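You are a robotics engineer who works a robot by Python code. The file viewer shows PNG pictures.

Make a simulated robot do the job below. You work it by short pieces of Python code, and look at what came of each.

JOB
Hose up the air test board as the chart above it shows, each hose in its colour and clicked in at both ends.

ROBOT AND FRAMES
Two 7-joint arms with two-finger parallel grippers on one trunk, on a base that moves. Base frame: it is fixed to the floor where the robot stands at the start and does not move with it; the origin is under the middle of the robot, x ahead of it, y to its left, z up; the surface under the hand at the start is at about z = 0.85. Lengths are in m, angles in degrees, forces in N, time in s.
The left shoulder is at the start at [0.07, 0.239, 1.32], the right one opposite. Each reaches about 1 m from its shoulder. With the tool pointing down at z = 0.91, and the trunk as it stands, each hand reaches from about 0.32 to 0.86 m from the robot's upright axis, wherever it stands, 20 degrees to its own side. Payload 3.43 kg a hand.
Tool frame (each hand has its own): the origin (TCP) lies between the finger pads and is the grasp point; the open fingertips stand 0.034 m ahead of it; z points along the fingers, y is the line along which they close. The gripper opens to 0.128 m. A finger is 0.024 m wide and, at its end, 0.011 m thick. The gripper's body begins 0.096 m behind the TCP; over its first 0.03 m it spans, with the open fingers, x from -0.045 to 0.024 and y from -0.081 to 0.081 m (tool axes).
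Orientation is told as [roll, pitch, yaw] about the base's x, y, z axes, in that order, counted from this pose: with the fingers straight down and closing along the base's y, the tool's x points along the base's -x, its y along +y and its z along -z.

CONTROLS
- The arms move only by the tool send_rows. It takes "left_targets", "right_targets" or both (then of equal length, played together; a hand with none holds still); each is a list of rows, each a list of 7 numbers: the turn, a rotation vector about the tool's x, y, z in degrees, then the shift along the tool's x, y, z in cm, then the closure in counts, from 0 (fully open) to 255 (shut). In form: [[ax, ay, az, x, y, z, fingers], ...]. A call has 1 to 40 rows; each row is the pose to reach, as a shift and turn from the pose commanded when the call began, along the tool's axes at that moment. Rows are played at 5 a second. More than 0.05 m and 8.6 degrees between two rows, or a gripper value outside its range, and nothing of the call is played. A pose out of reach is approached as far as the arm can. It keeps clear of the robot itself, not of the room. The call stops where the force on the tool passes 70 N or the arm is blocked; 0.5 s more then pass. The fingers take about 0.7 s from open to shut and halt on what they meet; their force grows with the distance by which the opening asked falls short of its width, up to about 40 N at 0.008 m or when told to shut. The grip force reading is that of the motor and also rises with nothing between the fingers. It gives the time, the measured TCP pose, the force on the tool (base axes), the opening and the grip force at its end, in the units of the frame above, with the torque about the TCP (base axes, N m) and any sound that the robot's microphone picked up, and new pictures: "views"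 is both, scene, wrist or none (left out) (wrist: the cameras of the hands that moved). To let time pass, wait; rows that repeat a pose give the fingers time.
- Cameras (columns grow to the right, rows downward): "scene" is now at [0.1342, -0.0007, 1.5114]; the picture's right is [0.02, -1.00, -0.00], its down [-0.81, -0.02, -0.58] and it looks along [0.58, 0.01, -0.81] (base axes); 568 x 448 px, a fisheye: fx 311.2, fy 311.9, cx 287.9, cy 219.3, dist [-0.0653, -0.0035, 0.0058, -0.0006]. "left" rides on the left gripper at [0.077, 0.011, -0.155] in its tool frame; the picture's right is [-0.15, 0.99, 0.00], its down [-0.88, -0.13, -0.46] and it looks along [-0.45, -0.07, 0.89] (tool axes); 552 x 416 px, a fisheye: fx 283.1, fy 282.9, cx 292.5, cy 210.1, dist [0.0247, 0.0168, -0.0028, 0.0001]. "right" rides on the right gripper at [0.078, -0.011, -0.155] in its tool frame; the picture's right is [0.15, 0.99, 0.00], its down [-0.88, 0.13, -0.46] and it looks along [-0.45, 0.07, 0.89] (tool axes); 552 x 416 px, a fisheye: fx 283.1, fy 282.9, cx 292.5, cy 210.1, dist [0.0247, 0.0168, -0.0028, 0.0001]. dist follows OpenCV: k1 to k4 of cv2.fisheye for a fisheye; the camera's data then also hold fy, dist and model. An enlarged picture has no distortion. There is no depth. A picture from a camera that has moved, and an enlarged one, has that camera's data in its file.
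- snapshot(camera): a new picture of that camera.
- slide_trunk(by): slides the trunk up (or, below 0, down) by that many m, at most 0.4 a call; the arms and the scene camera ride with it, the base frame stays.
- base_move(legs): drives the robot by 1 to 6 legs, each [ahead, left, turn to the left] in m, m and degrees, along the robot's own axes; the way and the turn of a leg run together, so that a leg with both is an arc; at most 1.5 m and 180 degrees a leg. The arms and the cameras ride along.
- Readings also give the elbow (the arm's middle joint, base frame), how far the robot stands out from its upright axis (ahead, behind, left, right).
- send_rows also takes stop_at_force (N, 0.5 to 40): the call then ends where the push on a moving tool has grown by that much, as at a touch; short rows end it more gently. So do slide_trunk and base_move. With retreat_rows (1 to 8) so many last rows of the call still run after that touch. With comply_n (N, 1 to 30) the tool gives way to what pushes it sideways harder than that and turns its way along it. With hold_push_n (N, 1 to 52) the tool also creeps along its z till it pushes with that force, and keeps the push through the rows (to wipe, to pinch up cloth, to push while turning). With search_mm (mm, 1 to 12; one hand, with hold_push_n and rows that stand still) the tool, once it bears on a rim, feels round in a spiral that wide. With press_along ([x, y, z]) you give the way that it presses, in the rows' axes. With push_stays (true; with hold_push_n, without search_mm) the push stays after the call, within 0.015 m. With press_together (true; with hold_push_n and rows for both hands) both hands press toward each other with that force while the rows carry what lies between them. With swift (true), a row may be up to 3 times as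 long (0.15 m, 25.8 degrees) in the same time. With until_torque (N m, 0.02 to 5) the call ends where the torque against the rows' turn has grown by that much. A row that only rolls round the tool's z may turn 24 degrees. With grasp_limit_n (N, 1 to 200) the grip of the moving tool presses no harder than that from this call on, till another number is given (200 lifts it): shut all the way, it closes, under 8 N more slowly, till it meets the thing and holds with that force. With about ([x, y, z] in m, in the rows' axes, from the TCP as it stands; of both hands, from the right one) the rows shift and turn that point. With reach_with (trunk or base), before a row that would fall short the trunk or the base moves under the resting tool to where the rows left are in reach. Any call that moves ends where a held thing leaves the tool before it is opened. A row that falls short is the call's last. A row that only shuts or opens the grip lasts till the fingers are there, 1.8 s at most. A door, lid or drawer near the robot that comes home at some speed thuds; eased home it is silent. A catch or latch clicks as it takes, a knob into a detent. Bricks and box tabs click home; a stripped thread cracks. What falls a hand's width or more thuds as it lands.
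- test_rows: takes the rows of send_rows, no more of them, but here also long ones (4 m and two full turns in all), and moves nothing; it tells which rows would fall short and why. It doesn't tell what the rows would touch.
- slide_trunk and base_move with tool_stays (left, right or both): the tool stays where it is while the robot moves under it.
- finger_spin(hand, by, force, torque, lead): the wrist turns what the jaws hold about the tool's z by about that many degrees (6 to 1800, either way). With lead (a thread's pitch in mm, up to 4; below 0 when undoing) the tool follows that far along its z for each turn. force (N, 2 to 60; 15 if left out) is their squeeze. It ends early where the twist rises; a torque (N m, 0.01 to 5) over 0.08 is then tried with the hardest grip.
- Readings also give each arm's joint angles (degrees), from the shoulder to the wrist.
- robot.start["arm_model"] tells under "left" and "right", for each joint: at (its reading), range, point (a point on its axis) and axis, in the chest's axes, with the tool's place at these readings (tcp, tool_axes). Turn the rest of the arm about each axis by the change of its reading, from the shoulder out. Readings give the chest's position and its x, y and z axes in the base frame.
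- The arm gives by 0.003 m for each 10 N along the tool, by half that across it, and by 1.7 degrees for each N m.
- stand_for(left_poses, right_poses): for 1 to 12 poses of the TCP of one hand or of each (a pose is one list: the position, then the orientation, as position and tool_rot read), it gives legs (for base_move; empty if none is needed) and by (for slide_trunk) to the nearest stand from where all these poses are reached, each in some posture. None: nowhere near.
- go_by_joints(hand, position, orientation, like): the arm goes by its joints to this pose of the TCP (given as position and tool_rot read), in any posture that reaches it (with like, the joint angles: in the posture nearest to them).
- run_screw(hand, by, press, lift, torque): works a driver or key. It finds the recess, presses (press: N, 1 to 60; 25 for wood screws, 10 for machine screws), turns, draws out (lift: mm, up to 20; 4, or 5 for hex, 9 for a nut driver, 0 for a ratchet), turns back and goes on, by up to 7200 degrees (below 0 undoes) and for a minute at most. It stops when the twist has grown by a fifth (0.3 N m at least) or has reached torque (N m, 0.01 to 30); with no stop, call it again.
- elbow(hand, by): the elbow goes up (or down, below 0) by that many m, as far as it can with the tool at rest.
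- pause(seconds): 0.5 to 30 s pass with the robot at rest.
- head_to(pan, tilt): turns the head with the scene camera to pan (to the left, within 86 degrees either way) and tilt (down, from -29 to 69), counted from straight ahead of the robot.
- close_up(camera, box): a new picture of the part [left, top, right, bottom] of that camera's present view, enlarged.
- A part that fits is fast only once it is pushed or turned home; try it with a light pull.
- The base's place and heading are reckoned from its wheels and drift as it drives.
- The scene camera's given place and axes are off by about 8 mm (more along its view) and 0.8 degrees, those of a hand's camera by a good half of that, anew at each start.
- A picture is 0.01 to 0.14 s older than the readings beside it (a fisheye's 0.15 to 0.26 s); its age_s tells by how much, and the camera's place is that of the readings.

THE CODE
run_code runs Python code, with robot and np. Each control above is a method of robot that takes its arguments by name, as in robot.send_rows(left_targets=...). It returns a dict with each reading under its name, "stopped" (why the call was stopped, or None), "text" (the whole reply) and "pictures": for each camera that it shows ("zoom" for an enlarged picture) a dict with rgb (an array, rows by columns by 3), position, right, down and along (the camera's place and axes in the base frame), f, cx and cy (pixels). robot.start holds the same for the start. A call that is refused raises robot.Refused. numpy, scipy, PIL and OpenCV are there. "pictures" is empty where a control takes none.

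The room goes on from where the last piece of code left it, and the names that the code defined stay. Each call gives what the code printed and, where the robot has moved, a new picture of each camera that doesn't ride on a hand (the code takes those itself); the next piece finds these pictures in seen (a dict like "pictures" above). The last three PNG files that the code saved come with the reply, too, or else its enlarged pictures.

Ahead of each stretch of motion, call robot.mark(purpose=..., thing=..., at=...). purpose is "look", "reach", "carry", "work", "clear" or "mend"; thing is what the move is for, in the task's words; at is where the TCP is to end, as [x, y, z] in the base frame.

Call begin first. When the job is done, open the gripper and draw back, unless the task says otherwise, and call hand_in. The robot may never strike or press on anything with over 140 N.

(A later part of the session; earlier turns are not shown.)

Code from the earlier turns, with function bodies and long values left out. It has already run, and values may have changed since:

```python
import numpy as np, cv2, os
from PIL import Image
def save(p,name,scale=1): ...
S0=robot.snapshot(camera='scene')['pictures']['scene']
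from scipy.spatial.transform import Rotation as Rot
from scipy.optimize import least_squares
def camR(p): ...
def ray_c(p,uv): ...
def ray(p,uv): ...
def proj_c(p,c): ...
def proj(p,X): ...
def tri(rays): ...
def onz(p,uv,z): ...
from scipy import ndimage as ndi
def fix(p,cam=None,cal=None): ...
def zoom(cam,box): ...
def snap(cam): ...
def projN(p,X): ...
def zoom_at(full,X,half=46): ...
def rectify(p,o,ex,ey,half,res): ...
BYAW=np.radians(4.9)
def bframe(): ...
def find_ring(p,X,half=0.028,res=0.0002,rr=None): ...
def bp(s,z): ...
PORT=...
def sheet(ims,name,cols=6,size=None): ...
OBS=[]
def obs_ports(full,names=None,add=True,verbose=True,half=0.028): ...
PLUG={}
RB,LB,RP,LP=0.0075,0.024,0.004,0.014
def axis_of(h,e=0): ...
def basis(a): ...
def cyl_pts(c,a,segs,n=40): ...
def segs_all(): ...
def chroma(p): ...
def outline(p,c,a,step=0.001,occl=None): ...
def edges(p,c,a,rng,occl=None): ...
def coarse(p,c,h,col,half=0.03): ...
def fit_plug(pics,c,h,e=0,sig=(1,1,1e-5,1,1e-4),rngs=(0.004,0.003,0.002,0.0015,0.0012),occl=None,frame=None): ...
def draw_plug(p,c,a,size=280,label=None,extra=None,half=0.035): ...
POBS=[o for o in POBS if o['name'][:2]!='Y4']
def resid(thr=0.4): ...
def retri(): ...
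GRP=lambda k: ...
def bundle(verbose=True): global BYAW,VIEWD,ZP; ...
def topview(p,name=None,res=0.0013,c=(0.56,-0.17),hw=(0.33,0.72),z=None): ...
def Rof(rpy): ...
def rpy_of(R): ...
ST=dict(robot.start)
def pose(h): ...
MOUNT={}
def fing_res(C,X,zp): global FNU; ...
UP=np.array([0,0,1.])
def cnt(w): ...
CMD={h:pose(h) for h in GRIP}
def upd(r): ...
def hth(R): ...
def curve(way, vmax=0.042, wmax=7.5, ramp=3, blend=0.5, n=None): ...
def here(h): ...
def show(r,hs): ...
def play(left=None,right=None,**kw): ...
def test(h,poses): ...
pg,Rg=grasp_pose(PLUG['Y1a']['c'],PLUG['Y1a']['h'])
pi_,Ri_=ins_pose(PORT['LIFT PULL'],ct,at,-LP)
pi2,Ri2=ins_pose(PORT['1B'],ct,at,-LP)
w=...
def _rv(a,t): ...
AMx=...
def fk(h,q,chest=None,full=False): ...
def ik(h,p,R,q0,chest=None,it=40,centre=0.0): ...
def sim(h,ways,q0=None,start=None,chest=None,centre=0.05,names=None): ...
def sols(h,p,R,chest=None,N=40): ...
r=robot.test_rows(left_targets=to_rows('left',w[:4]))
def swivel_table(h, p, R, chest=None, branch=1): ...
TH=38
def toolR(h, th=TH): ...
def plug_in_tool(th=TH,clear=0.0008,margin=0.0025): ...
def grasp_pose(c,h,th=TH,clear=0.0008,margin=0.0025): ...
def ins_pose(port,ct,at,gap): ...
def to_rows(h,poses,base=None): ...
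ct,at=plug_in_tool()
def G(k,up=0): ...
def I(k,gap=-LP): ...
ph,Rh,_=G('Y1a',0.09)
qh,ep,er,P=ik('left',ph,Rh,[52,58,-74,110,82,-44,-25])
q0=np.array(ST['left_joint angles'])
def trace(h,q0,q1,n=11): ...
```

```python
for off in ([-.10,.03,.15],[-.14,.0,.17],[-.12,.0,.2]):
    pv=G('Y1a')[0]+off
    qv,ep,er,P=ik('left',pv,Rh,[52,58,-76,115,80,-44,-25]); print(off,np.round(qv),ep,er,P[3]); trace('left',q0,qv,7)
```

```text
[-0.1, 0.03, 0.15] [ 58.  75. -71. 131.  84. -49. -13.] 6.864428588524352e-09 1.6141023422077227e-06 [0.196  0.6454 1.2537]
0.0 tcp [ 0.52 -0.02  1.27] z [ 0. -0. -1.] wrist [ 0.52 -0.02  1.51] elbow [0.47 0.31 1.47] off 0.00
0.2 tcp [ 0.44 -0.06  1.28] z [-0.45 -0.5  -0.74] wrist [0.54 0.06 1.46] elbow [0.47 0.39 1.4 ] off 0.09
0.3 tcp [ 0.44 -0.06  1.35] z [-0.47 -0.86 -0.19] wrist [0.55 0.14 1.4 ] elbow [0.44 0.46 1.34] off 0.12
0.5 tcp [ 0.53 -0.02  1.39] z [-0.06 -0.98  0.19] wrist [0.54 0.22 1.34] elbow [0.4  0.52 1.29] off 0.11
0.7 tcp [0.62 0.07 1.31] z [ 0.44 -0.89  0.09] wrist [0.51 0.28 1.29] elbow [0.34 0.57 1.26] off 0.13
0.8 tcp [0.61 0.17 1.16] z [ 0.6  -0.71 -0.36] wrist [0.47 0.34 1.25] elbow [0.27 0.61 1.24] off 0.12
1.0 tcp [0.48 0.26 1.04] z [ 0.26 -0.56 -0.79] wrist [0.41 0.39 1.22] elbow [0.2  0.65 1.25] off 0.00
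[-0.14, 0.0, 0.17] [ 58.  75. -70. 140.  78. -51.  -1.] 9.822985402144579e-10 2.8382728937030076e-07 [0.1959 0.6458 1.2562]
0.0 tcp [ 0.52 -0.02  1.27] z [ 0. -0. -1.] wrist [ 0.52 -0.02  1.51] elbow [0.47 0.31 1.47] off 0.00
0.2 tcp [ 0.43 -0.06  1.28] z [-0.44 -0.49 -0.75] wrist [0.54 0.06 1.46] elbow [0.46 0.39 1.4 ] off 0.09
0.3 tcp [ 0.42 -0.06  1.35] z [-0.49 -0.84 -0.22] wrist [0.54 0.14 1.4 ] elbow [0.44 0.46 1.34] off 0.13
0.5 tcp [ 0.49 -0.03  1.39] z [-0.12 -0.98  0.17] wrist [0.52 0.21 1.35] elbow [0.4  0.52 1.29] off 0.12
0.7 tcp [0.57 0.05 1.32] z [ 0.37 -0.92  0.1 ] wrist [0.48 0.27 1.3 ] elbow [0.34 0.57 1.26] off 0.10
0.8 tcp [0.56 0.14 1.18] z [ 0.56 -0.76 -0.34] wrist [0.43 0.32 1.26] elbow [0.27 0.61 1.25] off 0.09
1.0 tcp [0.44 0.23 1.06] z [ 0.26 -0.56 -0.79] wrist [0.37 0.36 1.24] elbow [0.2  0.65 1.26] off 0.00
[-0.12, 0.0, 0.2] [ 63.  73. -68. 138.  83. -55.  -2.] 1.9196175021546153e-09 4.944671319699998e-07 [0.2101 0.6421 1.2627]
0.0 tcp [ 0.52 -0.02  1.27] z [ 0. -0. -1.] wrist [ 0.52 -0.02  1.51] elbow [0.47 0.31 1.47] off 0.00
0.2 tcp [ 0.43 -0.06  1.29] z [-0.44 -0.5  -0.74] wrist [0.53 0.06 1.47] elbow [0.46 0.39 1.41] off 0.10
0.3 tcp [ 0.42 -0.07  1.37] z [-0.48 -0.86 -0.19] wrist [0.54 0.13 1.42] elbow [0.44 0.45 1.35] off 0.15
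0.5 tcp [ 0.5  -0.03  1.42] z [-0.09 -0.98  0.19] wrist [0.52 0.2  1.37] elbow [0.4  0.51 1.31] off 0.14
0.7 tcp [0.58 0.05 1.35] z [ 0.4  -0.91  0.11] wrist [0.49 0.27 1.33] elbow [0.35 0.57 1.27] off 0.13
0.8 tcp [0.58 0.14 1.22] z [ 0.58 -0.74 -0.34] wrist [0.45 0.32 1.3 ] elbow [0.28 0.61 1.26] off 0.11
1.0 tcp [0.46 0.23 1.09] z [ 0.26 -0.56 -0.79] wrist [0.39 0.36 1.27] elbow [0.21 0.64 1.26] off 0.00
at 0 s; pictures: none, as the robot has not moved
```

```python
pg,Rg,_=G('Y1a'); pv=pg+[-.115,.04,.14]
qv,ep,er,P=ik('left',pv,Rg,[54,66,-74,125,82,-44,-18]); print(np.round(qv),ep,er)
robot.mark(purpose='reach',thing='yellow hose, first plug',at=pg.tolist())
r=upd(robot.go_by_joints(hand='left',position=pv.tolist(),orientation=rpy_of(Rg).tolist(),like=qv.tolist())); CMD['left']=(pv,Rg); print(r['text']); show(r,['left'])
NV=[0]
def look(cam):
    p=snap(cam); NV[0]+=1; p['view']=NV[0]
    if cam!='scene':
        pp,R=pose(cam); print(cam,'mount from reading',R.T@(p['pos0']-pp)*1e3,np.degrees(Rot.from_matrix(MOUNT[cam][1].T@R.T@p['R0']).as_rotvec()))
    return p
L=look('left'); S=look('scene'); print(S['pos0']-S0['pos0'])
save(L,'l.png',1.5); z=zoom('scene',[215,0,465,110]); save(z,'a.png',1.5)
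```

```text
[ 56.  77. -72. 132.  83. -46. -14.] 3.2565732353807786e-09 9.612785312923049e-07
time_s: 5.5
left_position: [0.4618, 0.2675, 1.0273]
left_tool_rot: [-0.2, -38.0, -64.4]
left_contact_force: [-0.5, 0.8, 0.0]
left_moment: [0.01, 0.0, 0.03]
left_width: 0.128
left_grip_force: 0.0
left_joint angles: [56.4, 77.7, -71.8, 132.4, 83.6, -46.4, -14.1]
left_elbow: [0.1759, 0.6532, 1.2608]
right_position: [0.4493, -0.4005, 1.284]
right_tool_rot: [0.1, 0.1, 0.0]
right_contact_force: [0.4, 0.6, 0.1]
right_moment: [0.05, 0.03, 0.02]
right_width: 0.1281
right_grip_force: 0.0
right_joint angles: [-11.9, 129.0, 19.1, 118.0, -54.0, 75.9, -145.7]
right_elbow: [0.1568, -0.5672, 1.5823]
trunk travel left (down, up): [-0.8, 0.14]
robot x, y, heading: [0.0018, 0.0012, -0.2]
stands out: [0.543, 0.299, 0.728, 0.654]
chest position: [0.0043, -0.0, 1.318]
chest axes: [[1.0, 0.0, -0.0025], [0.0, 1.0, -0.0002], [0.0025, 0.0002, 1.0]]
head pan, tilt: [1.1, 54.3]
left t 5.5 stop None p [0.4618 0.2675 1.0273] read-cmd [ 0.6  0.2 -0.5] [-0.07  0.14  0.05] F [-0.5, 0.8, 0.0] w 0.128 gf 0.0 q [56.4, 77.7, -71.8, 132.4, 83.6, -46.4, -14.1] elb [0.1759, 0.6532, 1.2608]
left mount from reading [  76.7806   10.1246 -154.4388] [-0.1318 -0.1201  0.1638]
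[-0.0015  0.0025 -0.0012]
at 6 s; pictures: scene, l.png, a.png
```

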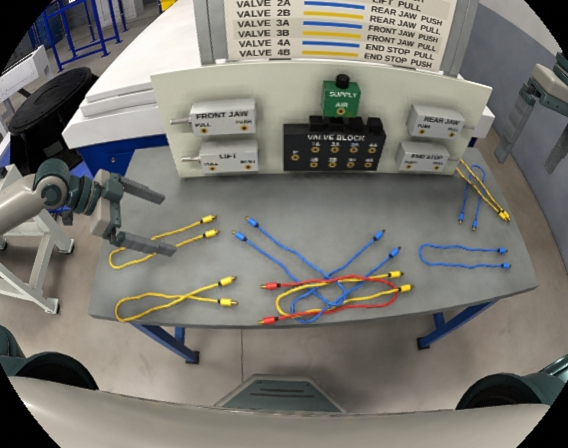

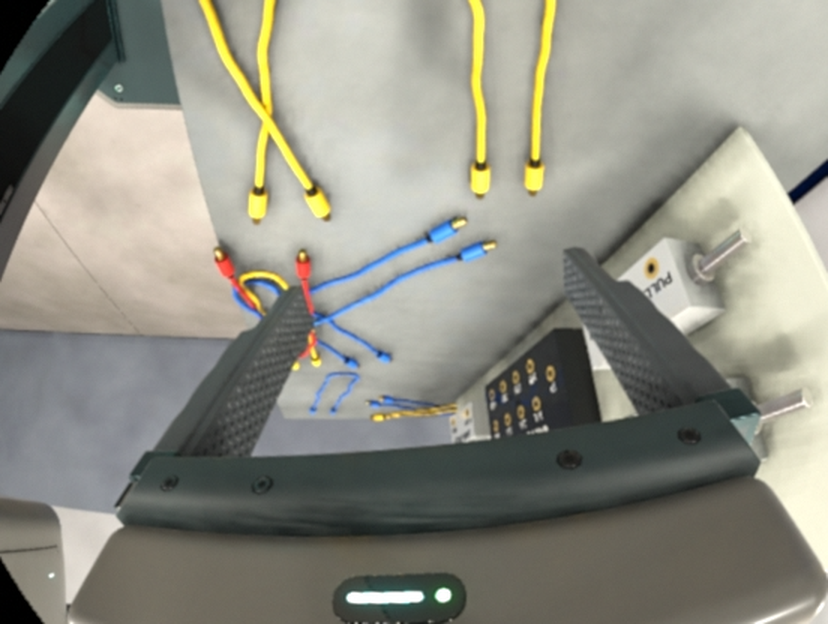

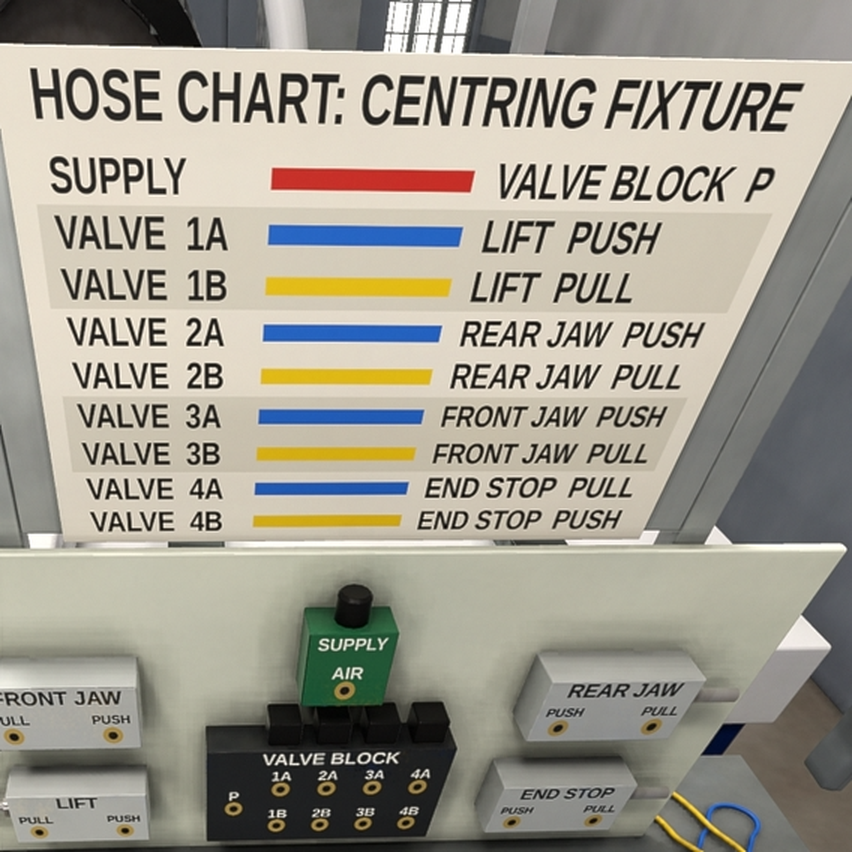

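```python
MS={'left':[MOUNT['left']],'right':[MOUNT['right']]}
def add_mount(p):
    h=p['cam']; pp,R=pose(h); MS[h].append((R.T@(p['pos0']-pp),R.T@p['R0']))
    Mi=np.diag([1,-1,1.]); Mc=np.diag([-1,1,1.])
    al=MS['left']+[(Mi@t,Mi@M@Mc) for t,M in MS['right']]
    M=Rot.from_matrix([m for _,m in al]).mean().as_matrix(); t=np.array([0.0775,0.011,-0.155])
    MOUNT['left']=(t,M); MOUNT['right']=(Mi@t,Mi@M@Mc)
def look(cam):
    p=snap(cam); NV[0]+=1; p['view']=NV[0]
    if cam!='scene': add_mount(p)
    return p
add_mount(L); Rr=look('right')
VS=(0.0007,np.radians(0.1))
def obs_plugs(full,names,add=True,sig=0.0004,size=190):
    ims=[];out={}
    for k in names:
        v=PLUG[k]; z=zoom_at(full,v['c'])
        if z is None: continue
        r=fit_plug([z],v['c'],v['h'])
        if r is None: print(k,'none'); continue
        print(full['cam'],k,'d',np.round((r['c']-v['c'])*1e3,1),'dh %.1f'%np.degrees(r['h']-v['h']),r['n'],r['good']); out[k]=r
        ims.append(draw_plug(z,r['c'],r['a'],size,k))
        if add and r['good']>0.45*r['n'] and r['n']>50: POBS.append(dict(cam=full['cam'],pos0=z['pos0'],R0=z['R0'],name=k,ray=ray_c(z,proj(z,r['c'])),good=r['good'],h=r['h'],view=full['view'],sig=sig))
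    return out,ims
o,i1=obs_ports(L,['LIFT PULL','P','1A','1B','2A','2B','3B'])
o,i2=obs_plugs(L,['Y1a','Y1b','Y2a','Y2b','B1a','B1b','Ra','Rb'])
sheet(i1+i2,'a.png',size=(190,190))
o,_=obs_ports(S,verbose=False); o,_=obs_ports(Rr,verbose=False)
Q=bundle(); resid(0.4)
for k,v in Q.items(): PLUG[k]['c']=v
print({k:(np.round(v[:3]*1e3,1),np.round(np.degrees(v[3:]),2)) for k,v in VIEWD.items()}); print(PORT['2A'],PLUG['Y1a'],FNU*1e3)
```

```text
left LIFT PULL right 0.3 up -2.1 rad 9.60 n 72 rms 0.09
left P right 2.5 up -2.2 rad 9.82 n 72 rms 0.06
left 1A right 3.0 up -2.1 rad 9.89 n 72 rms 0.10
left 1B right 2.7 up -2.5 rad 9.84 n 72 rms 0.10
left 2A right 3.4 up -2.0 rad 9.90 n 72 rms 0.11
left 2B right 3.2 up -2.4 rad 9.87 n 72 rms 0.12
left 3B right 4.1 up -2.6 rad 9.91 n 72 rms 0.16
left Y1a d [-2.7  3.  -0. ] dh 1.5 92 60
left Y1b d [-2.2  4.1 -0. ] dh 1.4 89 52
left Y2a d [-1.6  4.6 -0. ] dh -0.7 96 64
left Y2b d [-1.5  1.2 -0. ] dh -0.9 91 62
left B1a d [-2.7  3.3 -0. ] dh 2.0 109 64
left B1b d [-2.6  3.5 -0. ] dh 1.7 104 75
left Ra d [-2.1  5.1 -0. ] dh -2.3 82 62
left Rb d [-3.  -2.4 -0. ] dh -5.3 88 66
scene [ 7.3396 -0.6069  4.286 ] [-0.18    0.2909 -1.0818] sd [1.1 1.2 2.1] [0.11 0.1  0.09]
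left [ 2.6523 -2.9561 -5.3513] [ 0.0244  0.1005 -0.0597] sd [0.4 0.5 1.7] [0.09 0.09 0.08]
right [-0.2817 -2.8699  0.8827] [-0.3223 -0.1119  0.0055] sd [0.4 0.5 1.7] [0.09 0.09 0.08]
yaw 4.41 zp 0.8591 (sd 0.9) port rms 0.08 plug rms 0.72 port sd [0.7 0.7 1. ]
{('left', 0): (array([-0. , -0.3, -1. ]), array([ 0.01, -0.04,  0.01])), ('left', 1): (array([0.6, 0. , 0.2]), array([ 0.01,  0.09, -0.03])), ('right', 0): (array([ 0.2, -0.3,  0.3]), array([-0.02, -0.02,  0.06])), ('right', 3): (array([-0.2,  0.1,  0.4]), array([-0.02,  0.01, -0.04])), ('scene', 0): (array([ 0.1, -0.3, -0.1]), array([-0.03,  0.  , -0.02])), ('scene', 2): (array([0. , 0.3, 0.1]), array([ 0.02,  0.01, -0.01]))}
[ 0.7267 -0.1143  0.9853] {'c': array([0.5854, 0.2093, 0.8588]), 'h': np.float64(-1.127019306575397), 'col': 'y'} [-0.1854  0.3344  0.0956]
at 6 s; pictures: a.png
```

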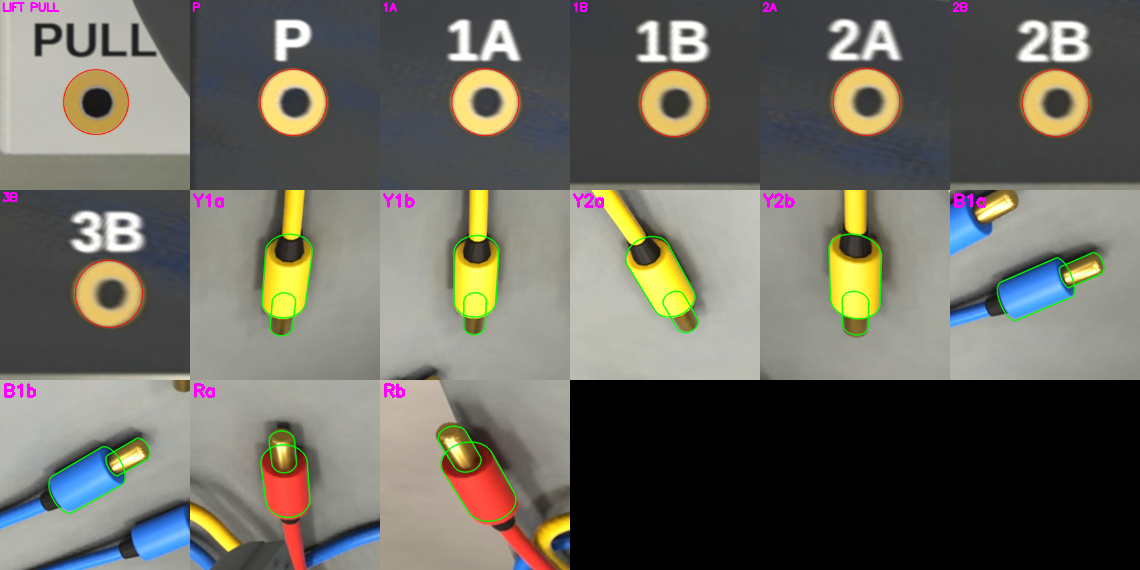

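```python
pg,Rg,_=G('Y1a'); OPEN=cnt(0.034)
ph=pg+UP*0.035-axis_of(PLUG['Y1a']['h'])*0.015
path=curve([here('left'),(ph,Rg,OPEN)],vmax=0.04,ramp=2); print(len(path),test('left',path))
r=play(left=path)
L=look('left'); save(L,'l.png',1.5)
o,i2=obs_plugs(L,['Y1a','Y1b','B1a','B1b'],size=380); o,i1=obs_ports(L,['LIFT PULL','LIFT PUSH','P','1B'])
sheet(i2,'a.png',2); print(MS['left'][-1][0]*1e3)
```

```text
6 every row is in reach
left t 7.3 stop None p [0.5699 0.2403 0.9204] read-cmd [-0.1 -1.4 -0.8] [0.09 0.04 0.07] F [0.3, -0.1, 1.5] w 0.0339 gf 0.0 q [52.4, 60.6, -74.1, 109.5, 81.4, -43.9, -23.2] elb [0.2657, 0.5993, 1.1809]
   left joints allow a turn about the tool's z of : [150.0, -200.0]
left Y1a d [-0.3  2.6 -0. ] dh 0.6 74 54
left Y1b d [ 1.   2.3 -0. ] dh -0.3 75 49
left B1a d [-0.3  0.2  0. ] dh 6.9 13 8
left B1b d [ 0.8  3.2 -0. ] dh 2.1 91 64
left LIFT PULL right -1.3 up -1.4 rad 9.55 n 72 rms 0.08
[  76.1942   11.1225 -154.109 ]
at 7 s; pictures: scene, l.png, a.png
```

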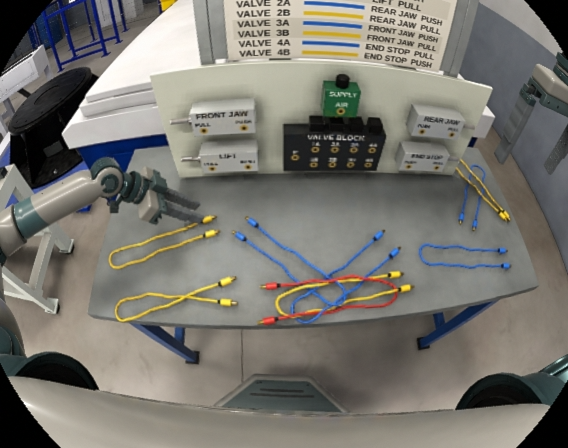

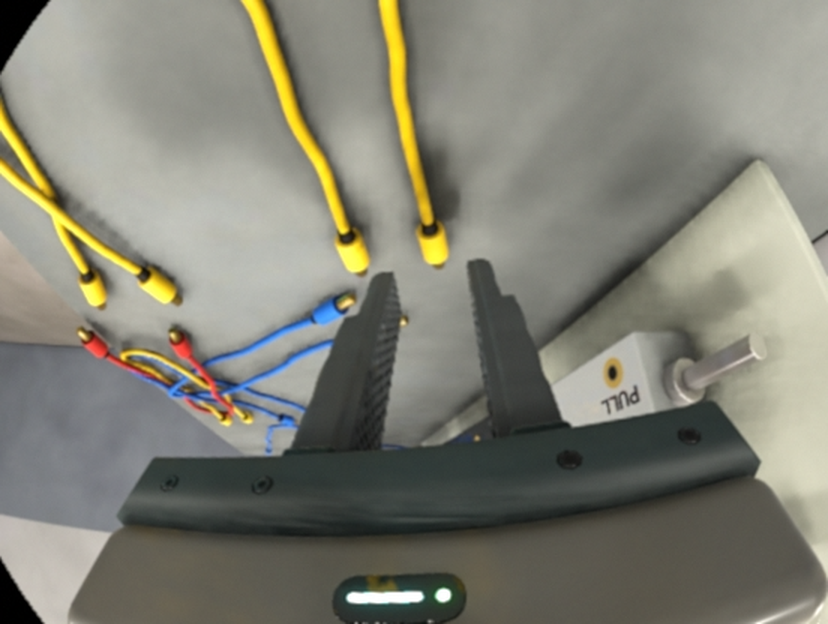

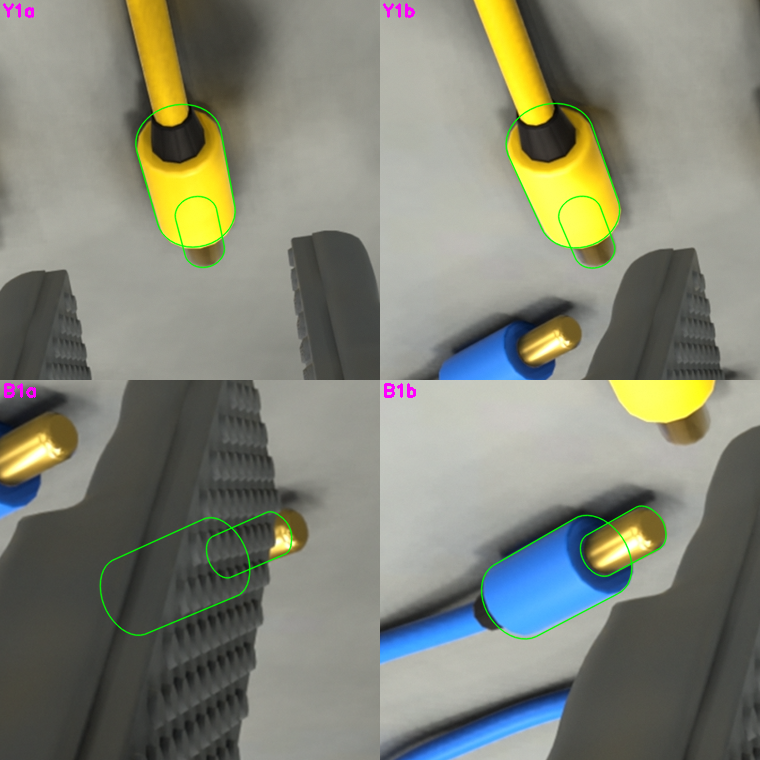

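```python
SH=dict(RB=.0075,LB=.024,br=.0004,bf=.0004,RP=.004,LP=.014,bp=.001)
def segs_all():
    s=SH; R,l=s['RB'],s['LB']/2
    return [[(-l,R-s['br']),(-l+.3*s['br'],R-.3*s['br']),(-l+s['br'],R),(l-s['bf'],R),(l-.3*s['bf'],R-.3*s['bf']),(l,R-s['bf'])],[(l,s['RP']),(l+s['LP']-s['bp'],s['RP']),(l+s['LP'],s['RP']-s['bp'])],[(-l,.0052),(-l-.008,.004),(-l-.02,.004)]]
samples=[]
for full,ks in((L,['Y1a','Y1b','B1b','Y2a']),(look('scene'),['Y2a','Ra','B1b','B2a']),(Rr,['B2a','Y3a','B3a','B4a'])):
    fix(full)
    for k in ks:
        z=zoom_at(full,PLUG[k]['c']); r=fit_plug([z],PLUG[k]['c'],PLUG[k]['h']); E,sc=edges(z,r['c'],r['a'],0.0015)
        samples.append((z,r,np.array([e[1] for e in E]),np.array([e[3] for e in E]),sc))
keys=list(SH)
def sdist(P,Hh):
    A=Hh;B=np.roll(Hh,-1,0);T=B-A;Ln=np.linalg.norm(T,axis=1);ok=Ln>1e-6;A=A[ok];T=T[ok]/Ln[ok,None];Nn=np.stack([T[:,1],-T[:,0]],1)
    Nn*=np.sign(((A-Hh.mean(0))*Nn).sum(1))[:,None]; return ((P[:,None,:]-A[None])*Nn[None]).sum(2).max(1)
def fsh(x):
    for k,v in zip(keys,x): SH[k]=v*1e-3
    out=[]
    for i,(z,r,P,J,sc) in enumerate(samples):
        d=x[7+3*i:10+3*i]; c=r['c']+np.array([d[0],d[1],0])*1e-3; a=axis_of(r['h']+d[2]*.02)
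        for j in(0,1):
            U=projN(z,cyl_pts(c,a,segs_all()[j])); Hh=U[cv2.convexHull(U.astype(np.float32),returnPoints=False)[:,0]]
            if (J==j).any(): out.append(sdist(P[J==j],Hh)/sc*1e3)
    return np.concatenate(out)
s=least_squares(fsh,np.r_[[SH[k]*1e3 for k in keys],np.zeros(3*len(samples))],loss='cauchy',f_scale=0.2,diff_step=1e-3,max_nfev=20); e=fsh(s.x)
print({k:round(v*1e3,2) for k,v in SH.items()},np.median(np.abs(e)))
Q=bundle(); resid(0.4)
for k,v in Q.items(): PLUG[k]['c']=v
print({k:(np.round(v[:3]*1e3,1),np.round(np.degrees(v[3:]),2)) for k,v in VIEWD.items()}); print(PORT['2A'],PLUG['Y1a'],FNU*1e3)
```

```text
{'RB': np.float64(7.32), 'LB': np.float64(24.12), 'br': np.float64(0.89), 'bf': np.float64(0.51), 'RP': np.float64(3.6), 'LP': np.float64(13.77), 'bp': np.float64(1.09)} 0.058959583632054544
scene [ 6.9778 -0.5794  3.8498] [-0.1781  0.3088 -1.0729] sd [1.1 1.2 2.1] [0.11 0.09 0.09]
left [ 2.751  -2.931  -5.9167] [ 0.0012  0.08   -0.0354] sd [0.4 0.5 1.7] [0.09 0.09 0.07]
right [-0.2894 -2.7806  0.4233] [-0.3223 -0.1181  0.0072] sd [0.4 0.5 1.7] [0.09 0.08 0.08]
yaw 4.39 zp 0.8586 (sd 0.8) port rms 0.08 plug rms 0.71 port sd [0.5 0.7 0.9]
{('left', 0): (array([ 0.1, -0.3, -0.7]), array([ 0.02, -0.03, -0.01])), ('left', 1): (array([ 0.8, -0.4,  0.2]), array([ 0.03,  0.1 , -0.04])), ('left', 4): (array([-0.3,  0.6, -0.5]), array([-0.05, -0.02,  0.03])), ('right', 0): (array([ 0. , -0.4,  0.3]), array([-0.01, -0.04,  0.07])), ('right', 3): (array([-0.4,  0. ,  0.4]), array([-0.01, -0.01, -0.03])), ('scene', 0): (array([ 0.1, -0.3, -0.1]), array([-0.03,  0.  , -0.02])), ('scene', 2): (array([0. , 0.3, 0.1]), array([ 0.02,  0.01, -0.01]))}
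[ 0.7271 -0.1143  0.9851] {'c': array([0.5857, 0.2097, 0.8583]), 'h': np.float64(-1.127019306575397), 'col': 'y'} [-0.1615  0.4727  0.0135]
at 7 s; pictures: 227_zoom.png, 228_zoom.png, 229_zoom.png
```

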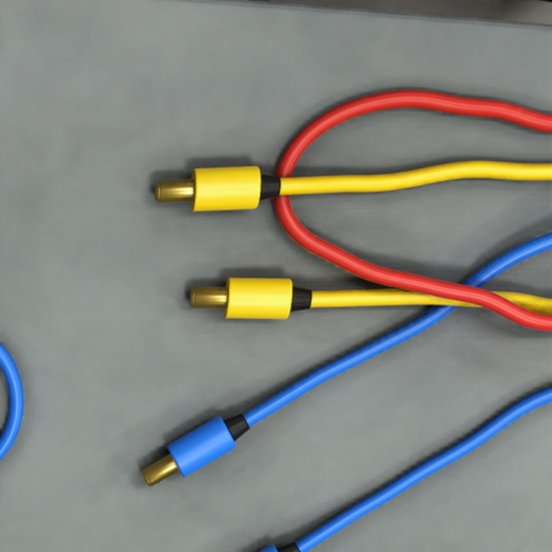

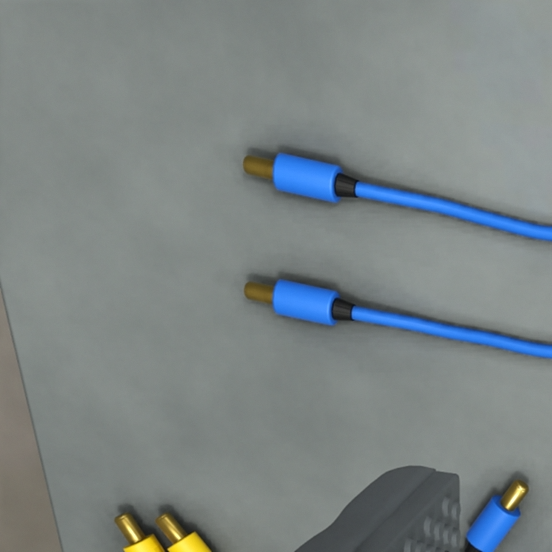

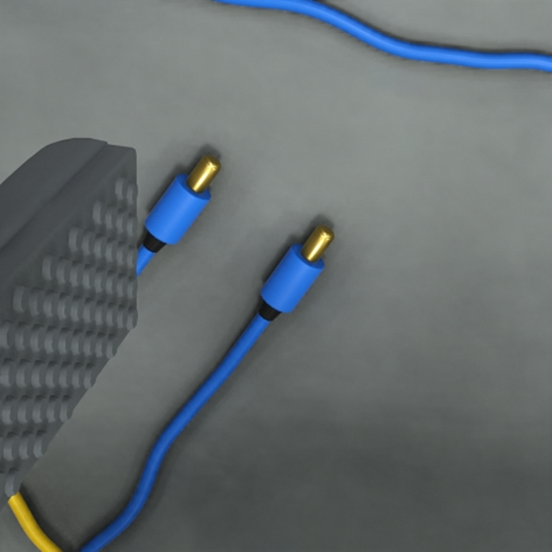

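```python
SH.update(RB=.00738,LB=.0241,br=.0009,bf=.0006,RP=.00365,LP=.0138,bp=.0011)
c=PLUG['Y1a']['c'].copy(); c[2]=0.8582
pg,Rg=grasp_pose(c,np.radians(-64.3))
p0=CMD['left'][0]
path=curve([here('left'),(pg+UP*0.012,Rg,OPEN),(pg,Rg,OPEN)],vmax=0.015,ramp=1.5)
path+=[(pg,Rg,OPEN),(pg,Rg,255)]
r=play(left=path)
L=look('left'); z=zoom_at(L,c); save(z,'a.png',1.5)
```

```text
left t 9.2 stop None p [0.5771 0.2284 0.886 ] read-cmd [ 0.4 -0.1  0.3] [ 0.15  0.16 -0.26] F [0.1, 0.1, -0.7] w 0.0131 gf 40.1 q [50.2, 57.3, -74.9, 105.7, 79.3, -41.8, -24.0] elb [0.2727, 0.5819, 1.158]
   left_mean force : [0.07, 0.38, -0.18]
   right_mean force : [-0.05, 0.39, 0.18]
   left joints allow a turn about the tool's z of : [150.0, -200.0]
at 9 s; pictures: scene, a.png
```

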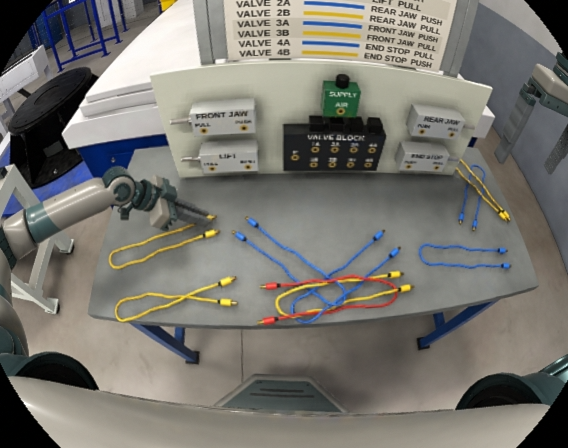

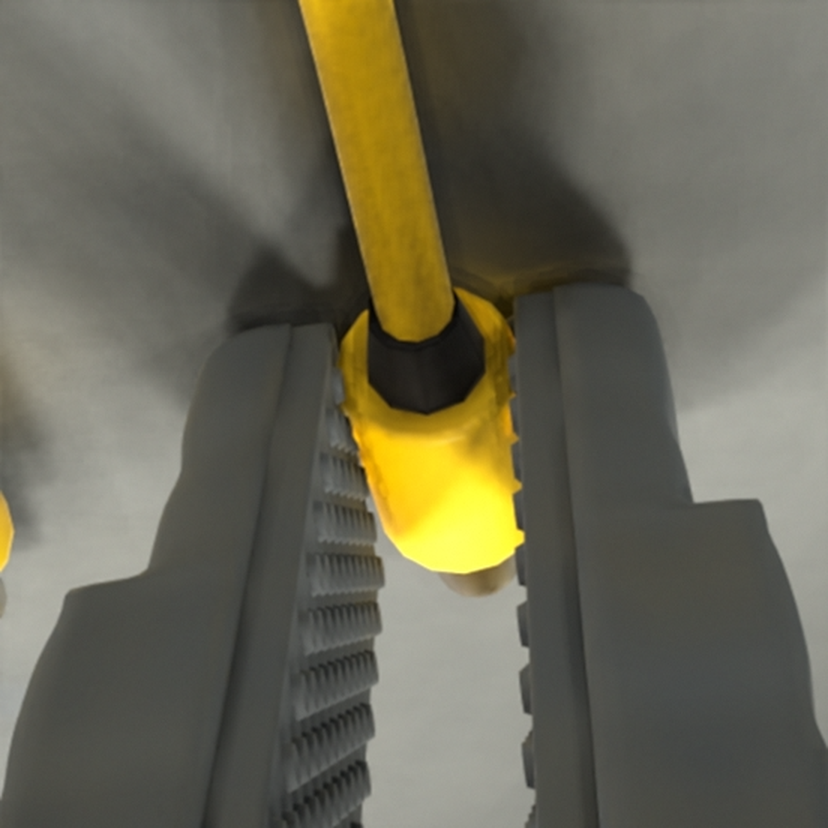

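```python
def tool_from_cam(p):
    t,M=MOUNT[p['cam']]; R=p['R0']@M.T; return p['pos0']-R@t,R
def finger_polys(z,pt,Rt,w):
    out=[]
    for s in(-1,1):
        B=[[x,s*y,zz] for x in(-.012,.012) for y,zz in((w/2,.034),(w/2+.011,.034),(w/2,-.06),(w/2+.022,-.06),(w/2+.021,.0))]
        out.append(cv2.convexHull(projN(z,pt+np.array(B)@Rt.T).astype(np.float32)))
    return out
HELD={}
def fit_held(full,prior=None,sig=(0.0015,0.0005,0.0008,0.01,0.05),name=None):
    h=full['cam']; pt,Rt=tool_from_cam(full); ct,at=prior or HELD[h]; c=pt+Rt@ct; a=Rt@at
    z=zoom_at(full,c); oc=finger_polys(z,pt,Rt,ST[h+'_width']-0.001); u,v=basis(a)
    r=fit_plug([z],c,np.arctan2(a[1],a[0]),np.arcsin(a[2]),sig=sig,occl=[oc],frame=np.array([a,u,v]).T,rngs=(0.003,0.002,0.0015,0.001))
    if r is None: print('no fit'); return None,draw_plug(z,c,a,500,extra=[o[:,0] for o in oc],half=0.028)
    d=np.array([a,u,v])@(r['c']-c); tip=np.array([a,u,v])@(r['c']+r['a']*.026-c-a*.026)
    print('held: shift along/left/up',np.round(d*1e3,1),'tip',np.round(tip*1e3,1),'dh %.1f de %.1f'%(np.degrees(r['h']-np.arctan2(a[1],a[0])),np.degrees(r['e']-np.arcsin(a[2]))),r['n'],r['good'])
    return (Rt.T@(r['c']-pt),Rt.T@r['a']),draw_plug(z,r['c'],r['a'],500,extra=[o[:,0] for o in oc],half=0.028)
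HELD['left']=plug_in_tool()
hf,im=fit_held(L); Image.fromarray(im).save('a.png'); print(hf,HELD)
def carry_path(h,port,gap=0.025,lift=0.05,via=None,back=0.025):
    pe,Re=ins_pose(PORT[port],*HELD[h],gap); p0,R0=CMD[h]; n=bframe()[0]
    r0=Rot.from_matrix(R0); rel=r0.inv()*Rot.from_matrix(Re)
    way=[here(h),(p0+UP*lift,(r0*Rot.from_rotvec(rel.as_rotvec()*0.08)).as_matrix(),255)]+(via or [])+[(pe-n*back+UP*0.004,(r0*Rot.from_rotvec(rel.as_rotvec()*0.95)).as_matrix(),255),(pe,Re,255)]
    return curve(way,vmax=0.04,wmax=7,ramp=2.5,blend=0.6)
path=carry_path('left','LIFT PULL',lift=0.04,back=0.015); print(len(path),test('left',path)); print(np.array([p for p,_,_ in path]))
```

```text
no fit
None {'left': (array([0.0005, 0.    , 0.0345]), array([-0.788 ,  0.    ,  0.6157]))}
13 every row is in reach
[[0.5767 0.2285 0.8964]
 [0.577  0.2282 0.9196]
 [0.5802 0.2252 0.9297]
 [0.584  0.2217 0.934 ]
 [0.5878 0.2183 0.9382]
 [0.5915 0.2148 0.9425]
 [0.5953 0.2114 0.9467]
 [0.5991 0.2079 0.9509]
 [0.6028 0.2045 0.9552]
 [0.6066 0.201  0.9594]
 [0.611  0.198  0.9629]
 [0.6206 0.1977 0.9618]
 [0.626  0.198  0.9605]]
at 9 s; pictures: scene, a.png
```

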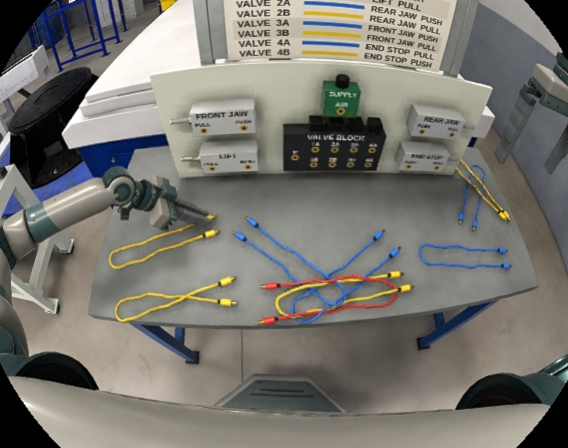

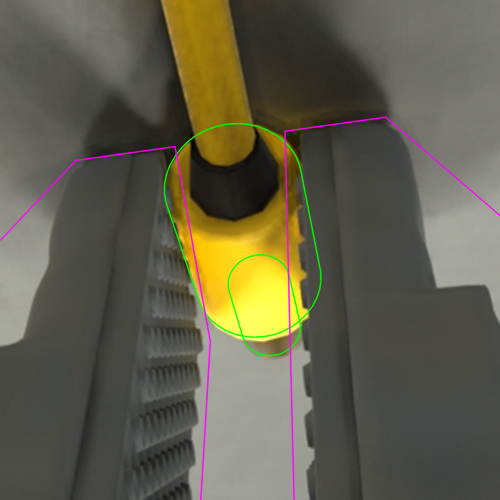

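```python
RBOOT=0.0050
def held_edges(z,c,a,rng,oc):
    f=ndi.gaussian_filter(z['rgb'].astype(np.float32),(1,1,0)); sc=z['f']/np.linalg.norm(c-z['position']); u,v=basis(a); B=np.array([a,u,v]); items=[]
    S3=[cyl_pts(c,a,s,n=90) for s in segs_all()]; S2=[projN(z,x).astype(np.float32) for x in S3]; idx=[cv2.convexHull(x,returnPoints=False)[:,0] for x in S2]; H=[x[i] for x,i in zip(S2,idx)]
    for j in(0,1):
        X=S3[j][idx[j]];U=H[j]
        for i in range(len(U)):
            l=B@(X[i]-c); tt=U[(i+1)%len(U)]-U[i-1]; nn=np.array([tt[1],-tt[0]])/np.linalg.norm(tt); nn*=np.sign(nn@(U[i]-U.mean(0)))
            if l[0]<0.008 or l[2]<0.35*np.hypot(l[1],l[2]): continue
            if j==1 and (l[0]<0.02 or cv2.pointPolygonTest(H[0],tuple(map(float,U[i])),True)>-0.0005*sc): continue
            items.append((l,U[i],nn,j))
    cc=proj(z,c-a*SH['LB']/2)
    for t in np.radians(np.arange(10,171,5)):
        L_=lambda t:np.array([-SH['LB']/2,RBOOT*np.cos(t),RBOOT*np.sin(t)]); q=proj(z,c+L_(t)@B); tt=proj(z,c+L_(t+.02)@B)-q; nn=np.array([tt[1],-tt[0]])/np.linalg.norm(tt); nn*=np.sign(nn@(q-cc))
        items.append((L_(t),q,nn,2))
    res=[]
    for l,q,nn,j in items:
        if any(cv2.pointPolygonTest(o,tuple(map(float,q)),True)>=-0.0004*sc for o in oc): continue
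        rr=min(rng,0.0009) if j==1 else rng
        t=np.arange(-rr-.0004,rr+.0004,0.00005)*sc; uv=(q+t[:,None]*nn).astype(np.float32)[None]; pr=cv2.remap(f,uv[...,0],uv[...,1],cv2.INTER_LINEAR)[0]
        if j==2: g=ndi.gaussian_filter1d(np.log(pr.max(1)+10),2,order=1)*60
        else:
            ch=np.linalg.norm(pr-pr.mean(1,keepdims=True),axis=1); g=-ndi.gaussian_filter1d(ch,2,order=1)
            if j==1: g=np.linalg.norm(ndi.gaussian_filter1d(pr,2,axis=0,order=1),axis=1)
        i=8+np.argmax(g[8:-8])
        if g[i]<1.2 or i in(8,len(g)-9): continue
        res.append((l,q+t[i]*nn,nn,j))
    return res,sc
def finger_polys(z,pt,Rt,w):
    out=[]
    for s in(-1,1):
        B=[[x,s*y,zz] for x in(-.012,.012) for y,zz in((w/2,.034),(w/2+.011,.034),(w/2,-.06),(w/2+.022,-.06),(w/2+.018,.0))]
        out.append(cv2.convexHull(projN(z,pt+np.array(B)@Rt.T).astype(np.float32)))
    return out
def fit_held(full,prior=None,sig=(0.0012,0.0004,0.0007,0.012,0.04),rngs=(0.003,0.002,0.0012,0.001),z=None):
    h=full['cam']; pt,Rt=tool_from_cam(full); ct,at=prior or HELD[h]; c0=pt+Rt@ct; a0=Rt@at
    z=z or zoom_at(full,c0); oc=finger_polys(z,pt,Rt,ST[h+'_width']+0.0005); u,v=basis(a0); F=np.array([a0,u,v]).T; h0=np.arctan2(a0[1],a0[0]); e0=np.arcsin(a0[2])
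    P=lambda x:(c0+F@x[:3],axis_of(h0+x[3],e0+x[4])); x=np.zeros(5)
    for rng in rngs:
        E,sc=held_edges(z,*P(x),rng,oc); Lc=np.array([e[0] for e in E]);Qq=np.array([e[1] for e in E]);Nn=np.array([e[2] for e in E]);J=np.array([e[3] for e in E])
        if len(E)<10: print('few edges'); break
        def f(x):
            c,a=P(x); u,v=basis(a); r=((projN(z,c+Lc@np.array([a,u,v]))-Qq)*Nn).sum(1)/sc/0.00025; return np.r_[np.sign(r)*np.sqrt(np.log1p(r*r)),2*x/np.array(sig)]
        s=least_squares(f,x,x_scale=[1e-3]*3+[.02,.02]); x=s.x
    c,a=P(x); tip=F.T@(c+a*.026-c0-a0*.026)
    print('held: along/left/up',np.round(x[:3]*1e3,1),'tip',np.round(tip*1e3,1),'dh %.1f de %.1f'%tuple(np.degrees(x[3:])),'edges',[(int((J==j).sum()),int(((J==j)&(np.abs(s.fun[:-5])<.85)).sum())) for j in range(3)] if len(E)>=10 else None)
    im=draw_plug(z,c,a,500,extra=[np.array([q,q+.3]) for q in Qq],half=0.028)
    return (Rt.T@(c-pt),Rt.T@a),im
hf0,im0=fit_held(L)
robot.mark(purpose='carry',thing='yellow hose to LIFT PULL',at=ins_pose(PORT['LIFT PULL'],*HELD['left'],-LP)[0].tolist())
r=play(left=path)
L=look('left'); hf,im=fit_held(L); sheet([im0,im],'a.png',2); save(L,'l.png',1.5)
```

```text
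held: along/left/up [0.  0.1 0.1] tip [0.  0.1 0.5] dh -0.1 de 1.0 edges [(25, 21), (28, 24), (33, 31)]
left t 12.8 stop None p [0.6252 0.198  0.9614] read-cmd [-0.8 -0.   0.9] [-0.02  0.3   0.01] F [-0.5, 0.6, -0.8] w 0.0131 gf 39.6 q [46.1, 39.0, -61.8, 120.2, 23.8, -90.6, 68.8] elb [0.3354, 0.4886, 1.0866]
   left joints allow a turn about the tool's z of : [300.0, -170.0]
held: along/left/up [ 0.  -0.   0.1] tip [ 0.  -0.2  0.7] dh -0.4 de 1.3 edges [(26, 26), (31, 27), (33, 32)]
at 13 s; pictures: scene, a.png, l.png
```

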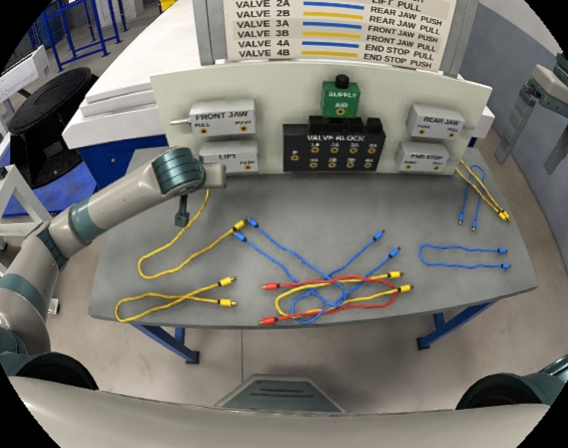

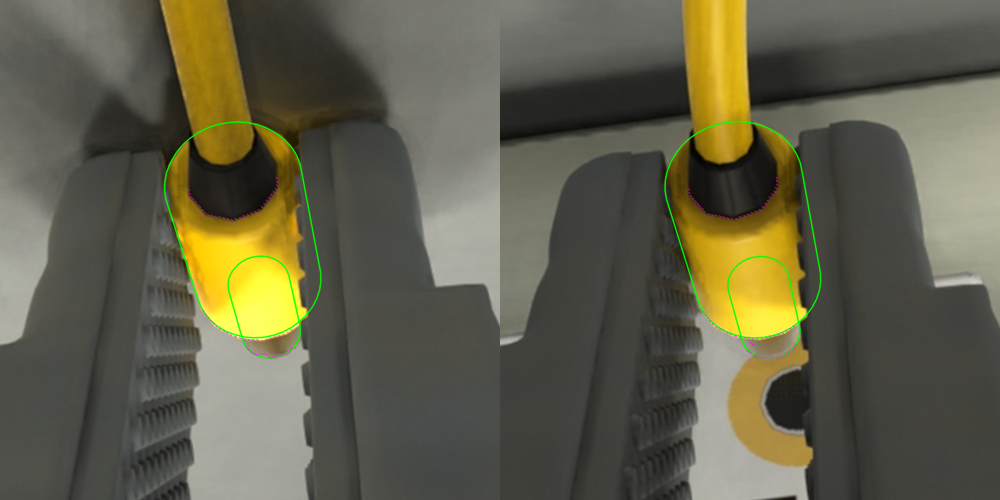

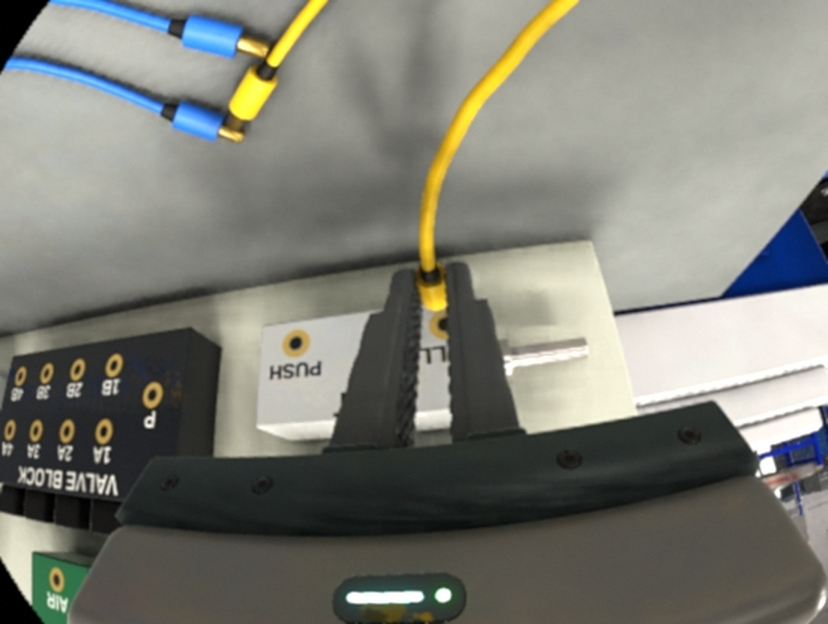

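```python
RO,RI=0.00955,0.00465
def ring2(z,X,oc=(),free=False):
    n,r,d=bframe(); res=0.0001; half=0.018; im,N=rectify(z,X,r,d,half,res); f=ndi.gaussian_filter(im.astype(float),(1.5,1.5,0))
    b=np.minimum(f[...,0],f[...,1]*1.25)-f[...,2]; c=np.array([N,N],float); sc=z['f']/np.linalg.norm(X-z['position'])
    g=(np.arange(2*N+1)-N)*res; uv=projN(z,X+g[None,:,None]*r+g[:,None,None]*d); M=np.zeros(z['rgb'].shape[:2],np.uint8)
    for o in oc: cv2.fillConvexPoly(M,np.int32(o.reshape(-1,2)),1)
    M=cv2.remap(M,uv[...,0].astype(np.float32),uv[...,1].astype(np.float32),cv2.INTER_NEAREST,borderValue=1); M=ndi.binary_dilation(M,iterations=5); vis=(~M).astype(np.float32)
    yy,xx=np.mgrid[-115:116,-115:116]; q=np.hypot(xx,yy)*res
    K1=((q>RI+.0004)&(q<RO-.0004)).astype(np.float32); K2=((q<RI-.0004)|((q>RO+.0004)&(q<.0115))).astype(np.float32)
    bb=np.clip(b,0,110).astype(np.float32)*vis; F=lambda A,K:cv2.filter2D(A,-1,K)
    s_=F(bb,K1)/(F(vis,K1)+300)-F(bb,K2)/(F(vis,K2)+300); w=45; sub=s_[N-w:N+w+1,N-w:N+w+1]; cy,cx=np.unravel_index(np.argmax(sub),sub.shape)
    if sub.max()<22: return None,im
    c=c+[cx-w,cy-w]
    for rng in(0.0012,0.0007):
        P=[];Rr_=[]
        for R_,sg in((RO,-1),(RI,1)):
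            for a in np.linspace(0,2*np.pi,72,endpoint=False):
                t=(R_+np.arange(-rng-.0003,rng+.0003,0.00003))/res; co=[c[1]+t*np.sin(a),c[0]+t*np.cos(a)]
                if ndi.map_coordinates(vis,co,order=0).min()<.5: continue
                v=ndi.map_coordinates(b,co,order=1)*sg; gr=ndi.gaussian_filter1d(v,4,order=1); k=np.argmax(gr)
                if k<8 or k>len(t)-9 or v[-5:].mean()-v[:5].mean()<25: continue
                P.append(c+t[k]*np.array([np.cos(a),np.sin(a)])); Rr_.append(sg)
        if len(P)<25: return None,im
        P=np.array(P);Rr_=np.array(Rr_)
        ft=least_squares(lambda w:np.r_[np.hypot(*(P-w[:2]).T)-np.where(Rr_<0,RO/res+w[2],RI/res+w[3]),w[2:]*(0.01 if free else 3)],[*c,0,0],loss='cauchy',f_scale=1.5); c=ft.x[:2]
    im=im.copy()
    for R_ in(RO,RI): cv2.circle(im,(int(c[0]*16),int(c[1]*16)),int(R_/res*16),(255,0,0),1,cv2.LINE_AA,4)
    for p_ in P: cv2.circle(im,(int(p_[0]),int(p_[1])),1,(0,255,0),-1)
    Xc=X+(c[0]-N)*res*r+(c[1]-N)*res*d
    return dict(X=Xc,n=int((np.abs(ft.fun[:-2])<2.5).sum()),rad=(RO+ft.x[2]*res,RI+ft.x[3]*res),ray=ray_c(z,proj(z,Xc))),im
USED=set()
def body_poly(z,pt,Rt):
    B=np.array([[x,y,-0.096] for x in(-.03,.024) for y in np.linspace(-.085,.085,9)]); c=(pt+B@Rt.T-z['position'])@camR(z); return c
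def see_ports(full,target=None,add=True,held=None,maxd=0.5,free=False):
    h=full['cam']; out={}; ims=[]; n,rr,d=bframe()
    if h!='scene': pt,Rt=tool_from_cam(full)
    for k,X in PORT.items():
        if k in USED: continue
        v=X-full['position']
        if h!='scene':
            l=Rt.T@v; s=0.059/max(l[2],1e-6)
            if np.linalg.norm(v)>maxd or l[2]<0 or 0.0775+l[0]*s<0.027 or v@n/np.linalg.norm(v)<0.35: continue
        z=zoom_at(full,X)
        if z is None: continue
        oc=[]
        if h!='scene':
            oc=finger_polys(z,pt,Rt,ST[h+'_width']-0.0005)
            if held is not None: oc+=[cv2.convexHull(projN(z,cyl_pts(pt+Rt@held[0],Rt@held[1],s_)).astype(np.float32)) for s_ in segs_all()]
        r,im=ring2(z,X,oc,free); im=im.copy(); cv2.putText(im,k,(3,26),0,1,(255,0,255),2)
        if r is None: continue
        ims.append(im); out[k]=r; e=r['X']-X; print('  ',k,'right %.1f up %.1f n %d'%(e@rr*1e3,e[2]*1e3,r['n']),np.round(np.array(r['rad'])*1e3,2) if free else '')
        if add and r['n']>=45: OBS.append(dict(cam=h,pos0=z['pos0'],R0=z['R0'],name=k,ray=r['ray'],view=full['view'],sig=0.00012 if r['n']>110 else 0.00025))
    return out,ims
o,ims=see_ports(L,held=hf,free=True); sheet(ims,'a.png',4,size=(270,270))
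Q=bundle(); resid(0.3); print(VIEWD[('left',L['view'])])
```

```text
P right 2.4 up -1.0 n 142 [9.82 5.17]
   LIFT PUSH right 1.2 up -1.1 n 138 [9.67 5.22]
   LIFT PULL right 0.5 up -1.0 n 54 [9.66 5.15]
   1A right 3.0 up -0.8 n 144 [9.9  5.15]
   1B right 2.7 up -1.3 n 144 [9.84 5.19]
   2A right 3.5 up -0.9 n 140 [9.88 5.2 ]
   2B right 3.4 up -1.4 n 138 [9.84 5.2 ]
   3A right 4.3 up -0.9 n 136 [9.88 5.18]
   3B right 4.1 up -1.5 n 130 [9.82 5.18]
   4A right 5.0 up -1.0 n 114 [9.88 5.21]
scene [ 7.4132 -0.3693  4.9812] [-0.1871  0.2992 -1.0832] sd [1.  1.2 1.4] [0.1  0.09 0.09]
left [ 2.5615 -2.9586 -4.8212] [ 0.029   0.1316 -0.0626] sd [0.3 0.4 1. ] [0.08 0.07 0.06]
right [-0.3421 -2.8741  1.4847] [-0.3106 -0.1165 -0.0032] sd [0.4 0.5 1.1] [0.09 0.08 0.07]
yaw 4.40 zp 0.8582 (sd 0.7) port rms 0.08 plug rms 0.72 port sd [0.5 0.5 0.7]
[-0.0002  0.0005  0.0004  0.0002  0.001  -0.001 ]
at 13 s; pictures: a.png
```

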